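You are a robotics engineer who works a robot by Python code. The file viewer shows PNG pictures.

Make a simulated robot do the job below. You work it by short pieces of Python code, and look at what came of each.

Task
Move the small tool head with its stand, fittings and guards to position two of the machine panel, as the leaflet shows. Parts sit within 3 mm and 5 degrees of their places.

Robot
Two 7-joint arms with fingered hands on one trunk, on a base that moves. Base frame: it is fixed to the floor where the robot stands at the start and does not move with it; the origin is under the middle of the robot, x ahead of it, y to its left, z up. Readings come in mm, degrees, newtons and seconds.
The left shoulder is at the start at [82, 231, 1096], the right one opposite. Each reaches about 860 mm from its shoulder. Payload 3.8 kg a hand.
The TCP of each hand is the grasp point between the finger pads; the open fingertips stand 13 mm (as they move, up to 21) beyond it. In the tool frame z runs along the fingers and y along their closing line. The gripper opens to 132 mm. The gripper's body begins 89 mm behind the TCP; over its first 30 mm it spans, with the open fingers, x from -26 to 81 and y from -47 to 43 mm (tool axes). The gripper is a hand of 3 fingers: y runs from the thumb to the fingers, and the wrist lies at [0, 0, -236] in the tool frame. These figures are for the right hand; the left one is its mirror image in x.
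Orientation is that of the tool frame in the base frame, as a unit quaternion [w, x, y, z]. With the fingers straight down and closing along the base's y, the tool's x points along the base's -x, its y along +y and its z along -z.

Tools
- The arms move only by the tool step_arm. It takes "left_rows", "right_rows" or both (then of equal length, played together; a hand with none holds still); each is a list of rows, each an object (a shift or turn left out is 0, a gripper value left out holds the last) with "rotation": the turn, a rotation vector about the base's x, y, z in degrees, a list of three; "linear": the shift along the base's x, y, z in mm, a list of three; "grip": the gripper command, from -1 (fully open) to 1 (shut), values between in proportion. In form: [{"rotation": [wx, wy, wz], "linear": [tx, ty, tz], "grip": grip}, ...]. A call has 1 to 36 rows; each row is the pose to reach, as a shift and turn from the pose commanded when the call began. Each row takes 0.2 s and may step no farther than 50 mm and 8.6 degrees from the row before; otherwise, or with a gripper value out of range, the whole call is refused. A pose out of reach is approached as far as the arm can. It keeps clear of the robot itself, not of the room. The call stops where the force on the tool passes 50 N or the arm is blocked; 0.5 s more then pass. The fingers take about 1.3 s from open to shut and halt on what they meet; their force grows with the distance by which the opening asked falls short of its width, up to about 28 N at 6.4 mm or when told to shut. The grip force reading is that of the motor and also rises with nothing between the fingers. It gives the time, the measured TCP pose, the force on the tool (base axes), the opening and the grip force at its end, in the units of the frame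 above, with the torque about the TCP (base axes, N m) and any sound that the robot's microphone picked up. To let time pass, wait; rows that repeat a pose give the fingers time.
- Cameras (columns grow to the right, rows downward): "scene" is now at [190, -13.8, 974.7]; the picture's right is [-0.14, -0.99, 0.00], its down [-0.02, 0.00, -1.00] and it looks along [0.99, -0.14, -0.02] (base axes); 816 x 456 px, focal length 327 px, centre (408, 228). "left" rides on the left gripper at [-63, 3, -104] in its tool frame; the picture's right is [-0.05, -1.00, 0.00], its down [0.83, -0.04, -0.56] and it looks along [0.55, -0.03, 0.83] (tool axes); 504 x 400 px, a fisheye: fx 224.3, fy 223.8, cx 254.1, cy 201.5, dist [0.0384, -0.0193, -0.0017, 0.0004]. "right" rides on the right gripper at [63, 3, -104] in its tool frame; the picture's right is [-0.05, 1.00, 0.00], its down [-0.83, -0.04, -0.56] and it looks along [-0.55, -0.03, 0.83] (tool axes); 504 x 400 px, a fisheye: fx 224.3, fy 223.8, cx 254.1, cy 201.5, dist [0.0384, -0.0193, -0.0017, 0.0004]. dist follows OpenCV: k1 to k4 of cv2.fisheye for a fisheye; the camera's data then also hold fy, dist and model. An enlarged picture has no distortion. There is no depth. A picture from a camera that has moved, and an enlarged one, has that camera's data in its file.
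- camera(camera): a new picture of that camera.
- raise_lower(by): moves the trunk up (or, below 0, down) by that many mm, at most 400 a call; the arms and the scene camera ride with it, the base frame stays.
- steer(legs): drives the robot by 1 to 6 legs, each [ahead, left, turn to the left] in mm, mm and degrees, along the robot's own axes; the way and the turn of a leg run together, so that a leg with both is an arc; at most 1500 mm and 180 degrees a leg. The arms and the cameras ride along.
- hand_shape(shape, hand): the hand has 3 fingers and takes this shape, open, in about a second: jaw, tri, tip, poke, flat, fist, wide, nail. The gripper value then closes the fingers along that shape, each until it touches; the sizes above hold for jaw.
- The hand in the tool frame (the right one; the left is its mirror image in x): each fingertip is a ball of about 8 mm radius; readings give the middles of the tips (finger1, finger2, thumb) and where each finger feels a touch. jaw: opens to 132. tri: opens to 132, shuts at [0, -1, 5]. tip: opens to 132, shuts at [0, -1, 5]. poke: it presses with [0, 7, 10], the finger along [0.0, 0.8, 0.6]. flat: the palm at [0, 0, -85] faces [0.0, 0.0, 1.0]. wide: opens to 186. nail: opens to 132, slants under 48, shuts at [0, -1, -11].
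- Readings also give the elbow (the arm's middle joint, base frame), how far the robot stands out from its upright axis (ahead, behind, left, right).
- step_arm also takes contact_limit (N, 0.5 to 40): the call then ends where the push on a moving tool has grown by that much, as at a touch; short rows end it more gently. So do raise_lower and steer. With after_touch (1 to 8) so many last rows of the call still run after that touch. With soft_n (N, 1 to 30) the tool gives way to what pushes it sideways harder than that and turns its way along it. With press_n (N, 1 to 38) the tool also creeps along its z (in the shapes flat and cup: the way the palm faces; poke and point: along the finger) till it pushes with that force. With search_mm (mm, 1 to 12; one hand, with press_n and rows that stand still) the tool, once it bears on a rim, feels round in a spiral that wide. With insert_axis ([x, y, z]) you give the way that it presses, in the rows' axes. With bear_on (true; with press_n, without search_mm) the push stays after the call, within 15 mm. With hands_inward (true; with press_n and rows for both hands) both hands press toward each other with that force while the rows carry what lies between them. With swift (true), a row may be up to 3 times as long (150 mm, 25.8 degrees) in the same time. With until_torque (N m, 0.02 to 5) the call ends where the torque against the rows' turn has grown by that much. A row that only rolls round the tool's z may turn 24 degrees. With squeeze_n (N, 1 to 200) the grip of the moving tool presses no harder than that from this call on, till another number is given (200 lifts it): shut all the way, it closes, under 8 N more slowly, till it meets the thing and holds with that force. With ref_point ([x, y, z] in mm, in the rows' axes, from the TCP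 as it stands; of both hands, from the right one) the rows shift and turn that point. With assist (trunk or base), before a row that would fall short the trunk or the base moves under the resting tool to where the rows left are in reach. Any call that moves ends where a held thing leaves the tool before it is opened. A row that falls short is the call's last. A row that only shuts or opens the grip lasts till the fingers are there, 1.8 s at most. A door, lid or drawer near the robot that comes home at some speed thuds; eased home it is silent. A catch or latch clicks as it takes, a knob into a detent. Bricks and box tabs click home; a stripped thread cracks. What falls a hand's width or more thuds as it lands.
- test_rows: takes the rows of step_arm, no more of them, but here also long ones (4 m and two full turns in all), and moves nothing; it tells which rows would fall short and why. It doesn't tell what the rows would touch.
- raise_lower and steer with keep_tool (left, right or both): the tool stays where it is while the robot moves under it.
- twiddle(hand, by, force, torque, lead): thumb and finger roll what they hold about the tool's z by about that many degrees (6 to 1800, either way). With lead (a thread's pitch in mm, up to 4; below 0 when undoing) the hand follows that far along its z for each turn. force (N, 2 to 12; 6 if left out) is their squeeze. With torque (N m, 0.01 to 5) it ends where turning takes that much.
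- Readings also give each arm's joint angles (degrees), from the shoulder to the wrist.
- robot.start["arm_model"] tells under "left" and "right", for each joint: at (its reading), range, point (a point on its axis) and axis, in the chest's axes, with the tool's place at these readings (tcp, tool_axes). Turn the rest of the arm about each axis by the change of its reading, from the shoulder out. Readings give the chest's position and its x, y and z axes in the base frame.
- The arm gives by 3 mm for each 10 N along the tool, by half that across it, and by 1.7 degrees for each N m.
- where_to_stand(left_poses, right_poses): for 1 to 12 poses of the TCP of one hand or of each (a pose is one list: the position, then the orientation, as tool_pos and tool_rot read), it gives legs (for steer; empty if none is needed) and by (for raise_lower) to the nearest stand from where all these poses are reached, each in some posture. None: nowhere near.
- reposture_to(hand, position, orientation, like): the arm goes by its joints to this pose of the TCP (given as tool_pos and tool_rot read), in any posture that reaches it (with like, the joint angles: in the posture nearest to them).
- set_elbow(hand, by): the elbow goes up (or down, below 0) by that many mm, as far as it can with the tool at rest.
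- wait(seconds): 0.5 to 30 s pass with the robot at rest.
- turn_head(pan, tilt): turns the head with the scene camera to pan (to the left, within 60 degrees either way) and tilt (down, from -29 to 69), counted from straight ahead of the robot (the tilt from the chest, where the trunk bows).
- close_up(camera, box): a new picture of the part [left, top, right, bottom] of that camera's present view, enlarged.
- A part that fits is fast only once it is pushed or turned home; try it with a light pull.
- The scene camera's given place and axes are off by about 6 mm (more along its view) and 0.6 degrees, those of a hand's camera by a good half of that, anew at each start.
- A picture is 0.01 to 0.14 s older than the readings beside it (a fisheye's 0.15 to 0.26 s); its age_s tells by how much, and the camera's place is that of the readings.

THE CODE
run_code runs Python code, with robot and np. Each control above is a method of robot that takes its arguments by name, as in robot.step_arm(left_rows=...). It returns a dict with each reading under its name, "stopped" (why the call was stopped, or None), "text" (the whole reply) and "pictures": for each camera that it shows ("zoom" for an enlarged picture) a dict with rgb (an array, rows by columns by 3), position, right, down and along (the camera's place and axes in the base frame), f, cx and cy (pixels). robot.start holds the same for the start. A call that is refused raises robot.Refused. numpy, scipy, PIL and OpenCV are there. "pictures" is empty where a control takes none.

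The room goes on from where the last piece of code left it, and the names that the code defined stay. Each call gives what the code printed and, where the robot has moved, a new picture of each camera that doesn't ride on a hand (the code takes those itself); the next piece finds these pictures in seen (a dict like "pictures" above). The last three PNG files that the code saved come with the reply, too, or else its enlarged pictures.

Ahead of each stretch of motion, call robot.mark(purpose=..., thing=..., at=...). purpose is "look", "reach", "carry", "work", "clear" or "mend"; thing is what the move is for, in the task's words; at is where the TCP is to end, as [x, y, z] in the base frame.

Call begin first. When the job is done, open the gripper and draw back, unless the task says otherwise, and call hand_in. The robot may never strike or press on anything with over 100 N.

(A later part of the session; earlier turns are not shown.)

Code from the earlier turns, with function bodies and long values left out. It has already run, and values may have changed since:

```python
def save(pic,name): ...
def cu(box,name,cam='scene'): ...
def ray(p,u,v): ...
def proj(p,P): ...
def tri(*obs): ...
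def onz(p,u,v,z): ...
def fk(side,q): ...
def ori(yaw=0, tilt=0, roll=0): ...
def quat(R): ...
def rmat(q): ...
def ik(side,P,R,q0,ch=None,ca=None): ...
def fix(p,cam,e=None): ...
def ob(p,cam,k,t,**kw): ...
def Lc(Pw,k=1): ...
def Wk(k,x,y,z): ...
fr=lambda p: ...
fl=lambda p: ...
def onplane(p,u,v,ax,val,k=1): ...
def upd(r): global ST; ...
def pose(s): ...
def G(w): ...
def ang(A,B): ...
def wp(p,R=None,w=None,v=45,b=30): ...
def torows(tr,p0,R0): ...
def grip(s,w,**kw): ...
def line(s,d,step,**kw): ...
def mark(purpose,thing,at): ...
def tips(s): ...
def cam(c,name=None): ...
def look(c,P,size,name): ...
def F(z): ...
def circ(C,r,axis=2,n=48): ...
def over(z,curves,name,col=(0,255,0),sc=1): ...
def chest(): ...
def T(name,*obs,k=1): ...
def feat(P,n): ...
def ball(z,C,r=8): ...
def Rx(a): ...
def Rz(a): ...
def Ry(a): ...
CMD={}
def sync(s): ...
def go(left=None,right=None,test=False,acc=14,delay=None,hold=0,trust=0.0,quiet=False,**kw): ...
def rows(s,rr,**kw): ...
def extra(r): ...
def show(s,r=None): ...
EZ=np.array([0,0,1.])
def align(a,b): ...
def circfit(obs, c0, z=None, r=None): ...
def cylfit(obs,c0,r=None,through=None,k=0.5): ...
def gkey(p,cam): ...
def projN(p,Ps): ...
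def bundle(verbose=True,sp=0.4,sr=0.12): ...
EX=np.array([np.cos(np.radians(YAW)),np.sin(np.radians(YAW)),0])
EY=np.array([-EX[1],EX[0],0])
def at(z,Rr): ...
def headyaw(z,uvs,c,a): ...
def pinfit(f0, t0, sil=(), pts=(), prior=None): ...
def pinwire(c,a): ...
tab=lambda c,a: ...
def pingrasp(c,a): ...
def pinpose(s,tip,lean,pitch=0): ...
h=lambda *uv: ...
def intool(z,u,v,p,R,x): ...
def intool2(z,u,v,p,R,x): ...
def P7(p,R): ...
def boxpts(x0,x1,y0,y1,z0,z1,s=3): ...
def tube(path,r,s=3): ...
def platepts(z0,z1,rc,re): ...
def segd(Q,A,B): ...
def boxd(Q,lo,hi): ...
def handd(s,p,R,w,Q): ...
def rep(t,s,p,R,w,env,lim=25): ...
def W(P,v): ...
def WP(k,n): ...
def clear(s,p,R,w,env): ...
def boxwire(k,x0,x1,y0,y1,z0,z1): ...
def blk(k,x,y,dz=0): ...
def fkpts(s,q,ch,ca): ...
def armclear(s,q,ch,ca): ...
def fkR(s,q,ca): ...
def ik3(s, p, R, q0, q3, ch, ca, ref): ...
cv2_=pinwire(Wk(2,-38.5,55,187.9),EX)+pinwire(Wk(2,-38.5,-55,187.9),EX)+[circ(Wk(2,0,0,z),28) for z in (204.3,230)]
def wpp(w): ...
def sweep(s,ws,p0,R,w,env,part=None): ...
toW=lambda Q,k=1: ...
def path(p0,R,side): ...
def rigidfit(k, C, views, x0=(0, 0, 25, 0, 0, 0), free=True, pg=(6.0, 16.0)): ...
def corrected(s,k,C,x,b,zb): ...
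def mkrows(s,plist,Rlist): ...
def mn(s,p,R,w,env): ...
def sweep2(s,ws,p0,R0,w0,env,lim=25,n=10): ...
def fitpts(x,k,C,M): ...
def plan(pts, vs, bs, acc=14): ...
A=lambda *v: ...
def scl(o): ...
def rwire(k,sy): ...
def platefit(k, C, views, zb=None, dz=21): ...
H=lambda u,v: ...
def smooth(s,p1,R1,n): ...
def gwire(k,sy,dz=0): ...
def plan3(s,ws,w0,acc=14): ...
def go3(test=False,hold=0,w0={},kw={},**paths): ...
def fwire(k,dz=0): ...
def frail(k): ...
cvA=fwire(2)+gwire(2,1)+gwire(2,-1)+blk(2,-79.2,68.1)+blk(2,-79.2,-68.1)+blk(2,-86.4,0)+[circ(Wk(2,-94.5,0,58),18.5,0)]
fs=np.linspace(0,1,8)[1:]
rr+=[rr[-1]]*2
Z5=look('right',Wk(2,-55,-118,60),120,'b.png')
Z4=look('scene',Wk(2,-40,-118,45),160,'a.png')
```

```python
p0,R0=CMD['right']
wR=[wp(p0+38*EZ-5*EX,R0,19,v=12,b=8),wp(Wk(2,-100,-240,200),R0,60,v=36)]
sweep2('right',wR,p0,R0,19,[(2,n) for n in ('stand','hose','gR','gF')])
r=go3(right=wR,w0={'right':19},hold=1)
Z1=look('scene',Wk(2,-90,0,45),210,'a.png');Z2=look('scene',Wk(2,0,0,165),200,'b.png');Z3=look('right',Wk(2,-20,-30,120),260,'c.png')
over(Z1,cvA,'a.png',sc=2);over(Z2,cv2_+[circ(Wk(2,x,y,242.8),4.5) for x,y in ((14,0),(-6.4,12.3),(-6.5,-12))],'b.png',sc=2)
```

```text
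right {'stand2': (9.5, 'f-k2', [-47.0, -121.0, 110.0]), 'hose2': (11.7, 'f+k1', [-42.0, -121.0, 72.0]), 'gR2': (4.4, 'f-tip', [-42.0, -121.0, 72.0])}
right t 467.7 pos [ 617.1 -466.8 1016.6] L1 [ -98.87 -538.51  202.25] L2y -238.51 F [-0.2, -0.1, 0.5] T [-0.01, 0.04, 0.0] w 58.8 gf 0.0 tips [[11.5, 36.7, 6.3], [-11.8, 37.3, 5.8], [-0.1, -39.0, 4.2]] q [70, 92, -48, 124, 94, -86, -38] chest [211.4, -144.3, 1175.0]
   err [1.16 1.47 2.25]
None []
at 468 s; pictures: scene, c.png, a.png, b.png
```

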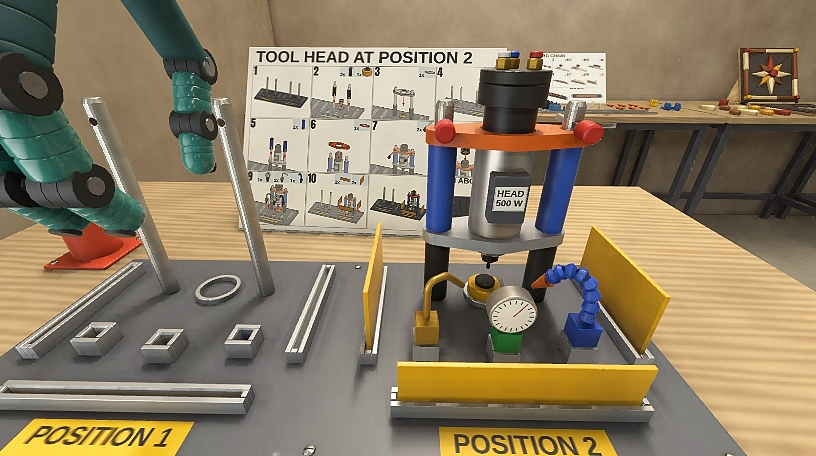

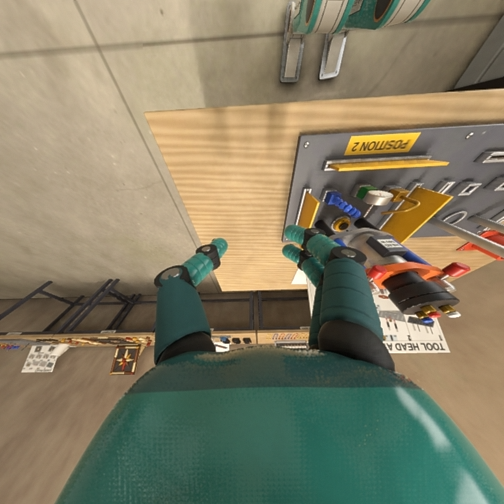

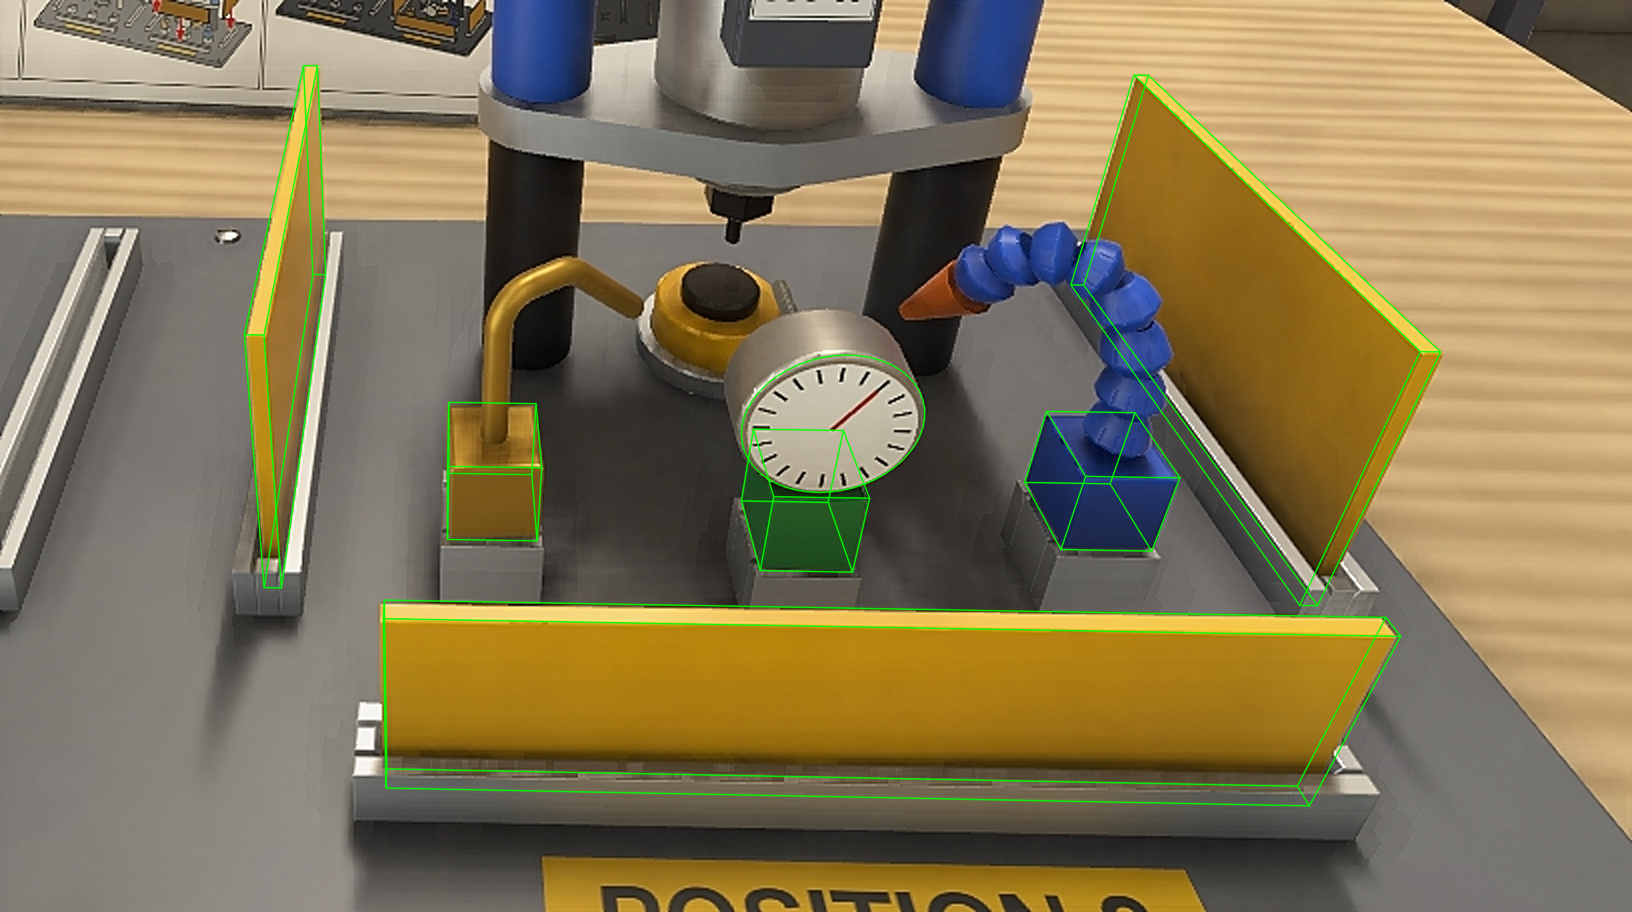

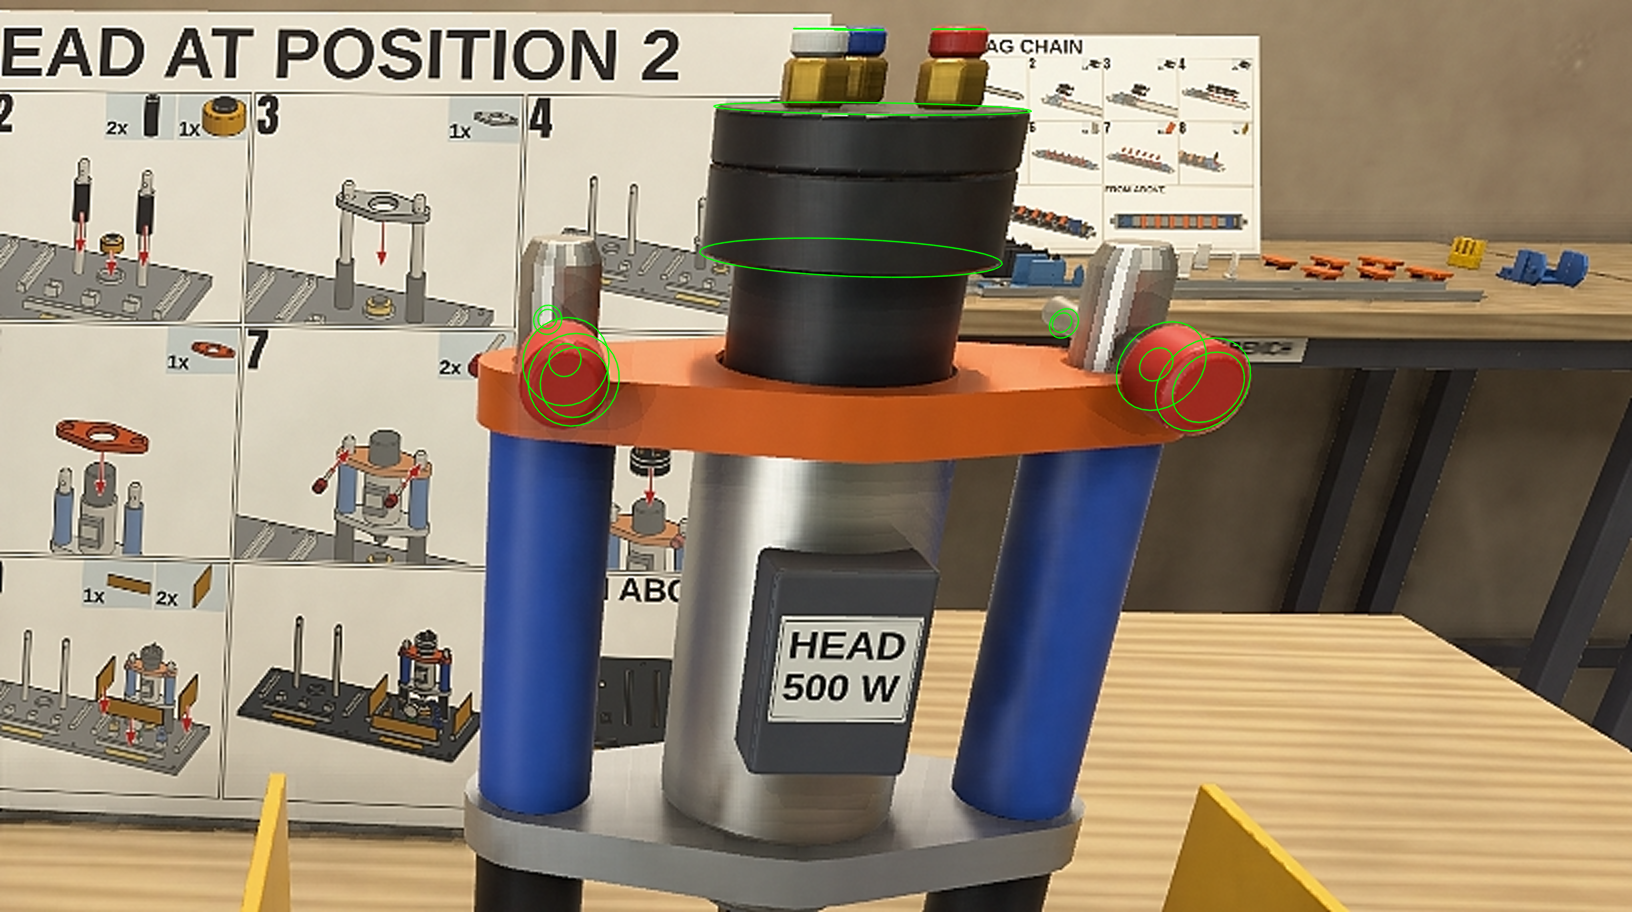

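```python
Z6=cu([330,215,470,326],'a.png','right');Z6['cam']='right'
try:
    over(Z6,cv2_+[circ(Wk(2,0,s*55,207),5.5) for s in (1,-1)],'a.png',sc=2)
except Exception as e: print(e)
Z7=look('left',Wk(2,-25,0,188),150,'b.png');over(Z7,cv2_,'b.png',sc=2)
Z8=cu([238,175,438,240],'c.png','scene')
```

```text
at 468 s; pictures: a.png, b.png, c.png
```

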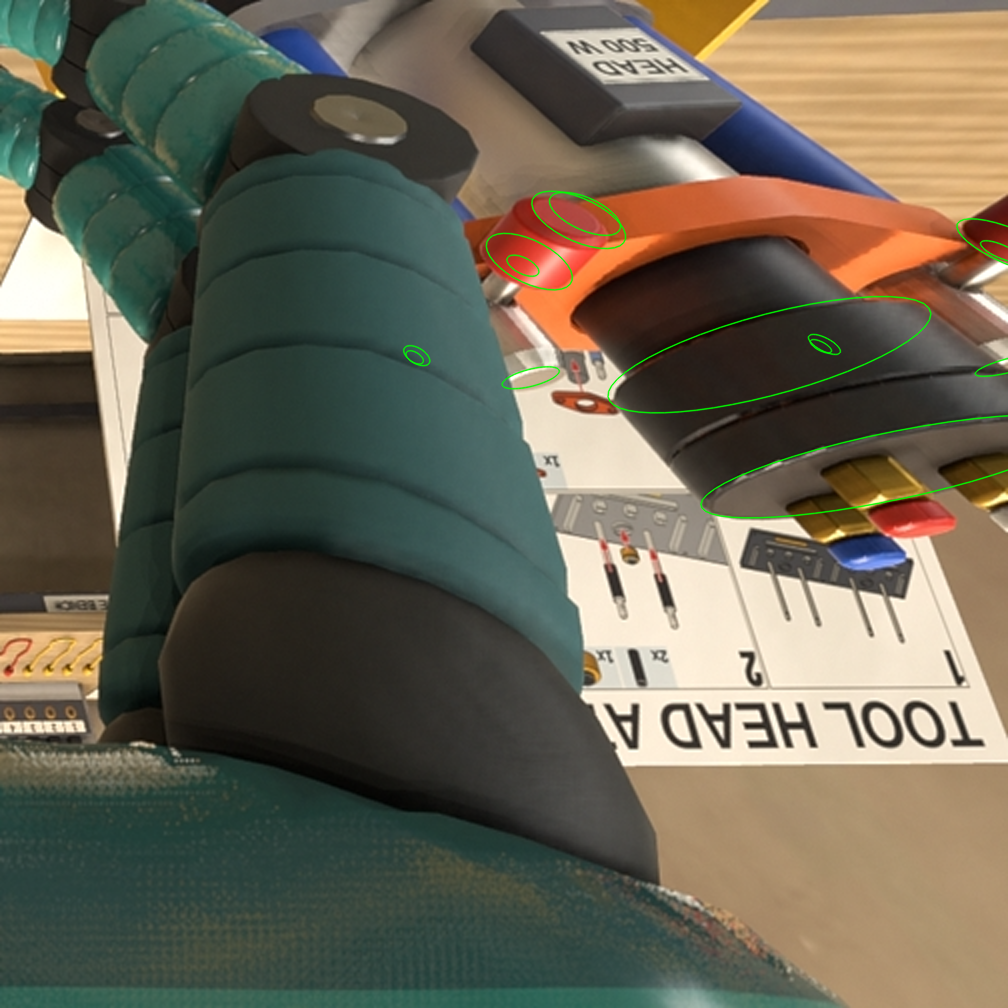

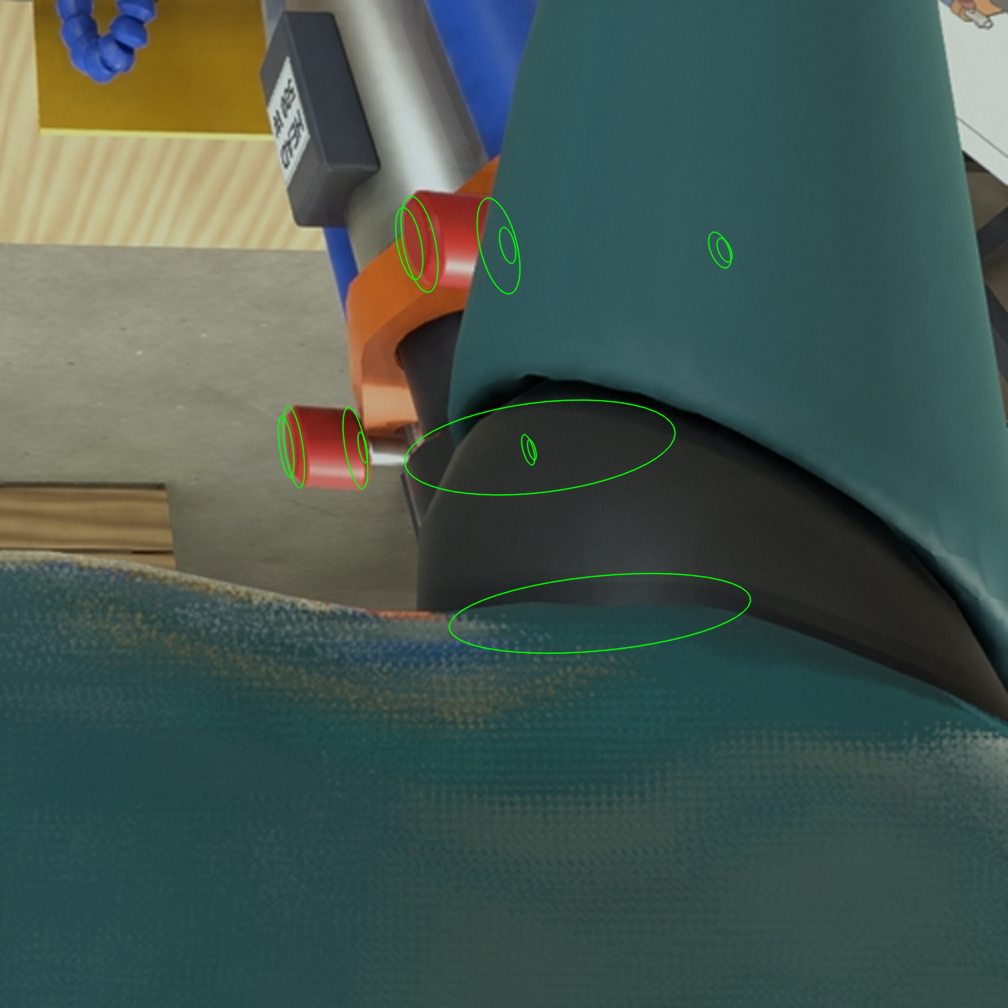

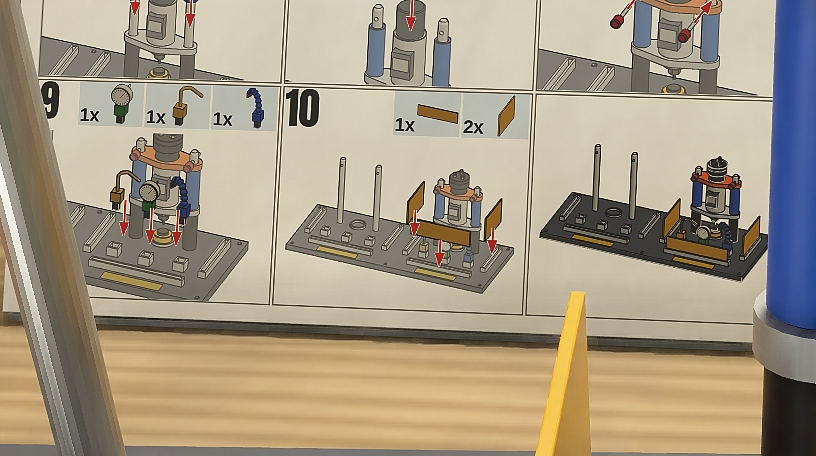

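Request:
hand_in()

```text
Handed in.
```

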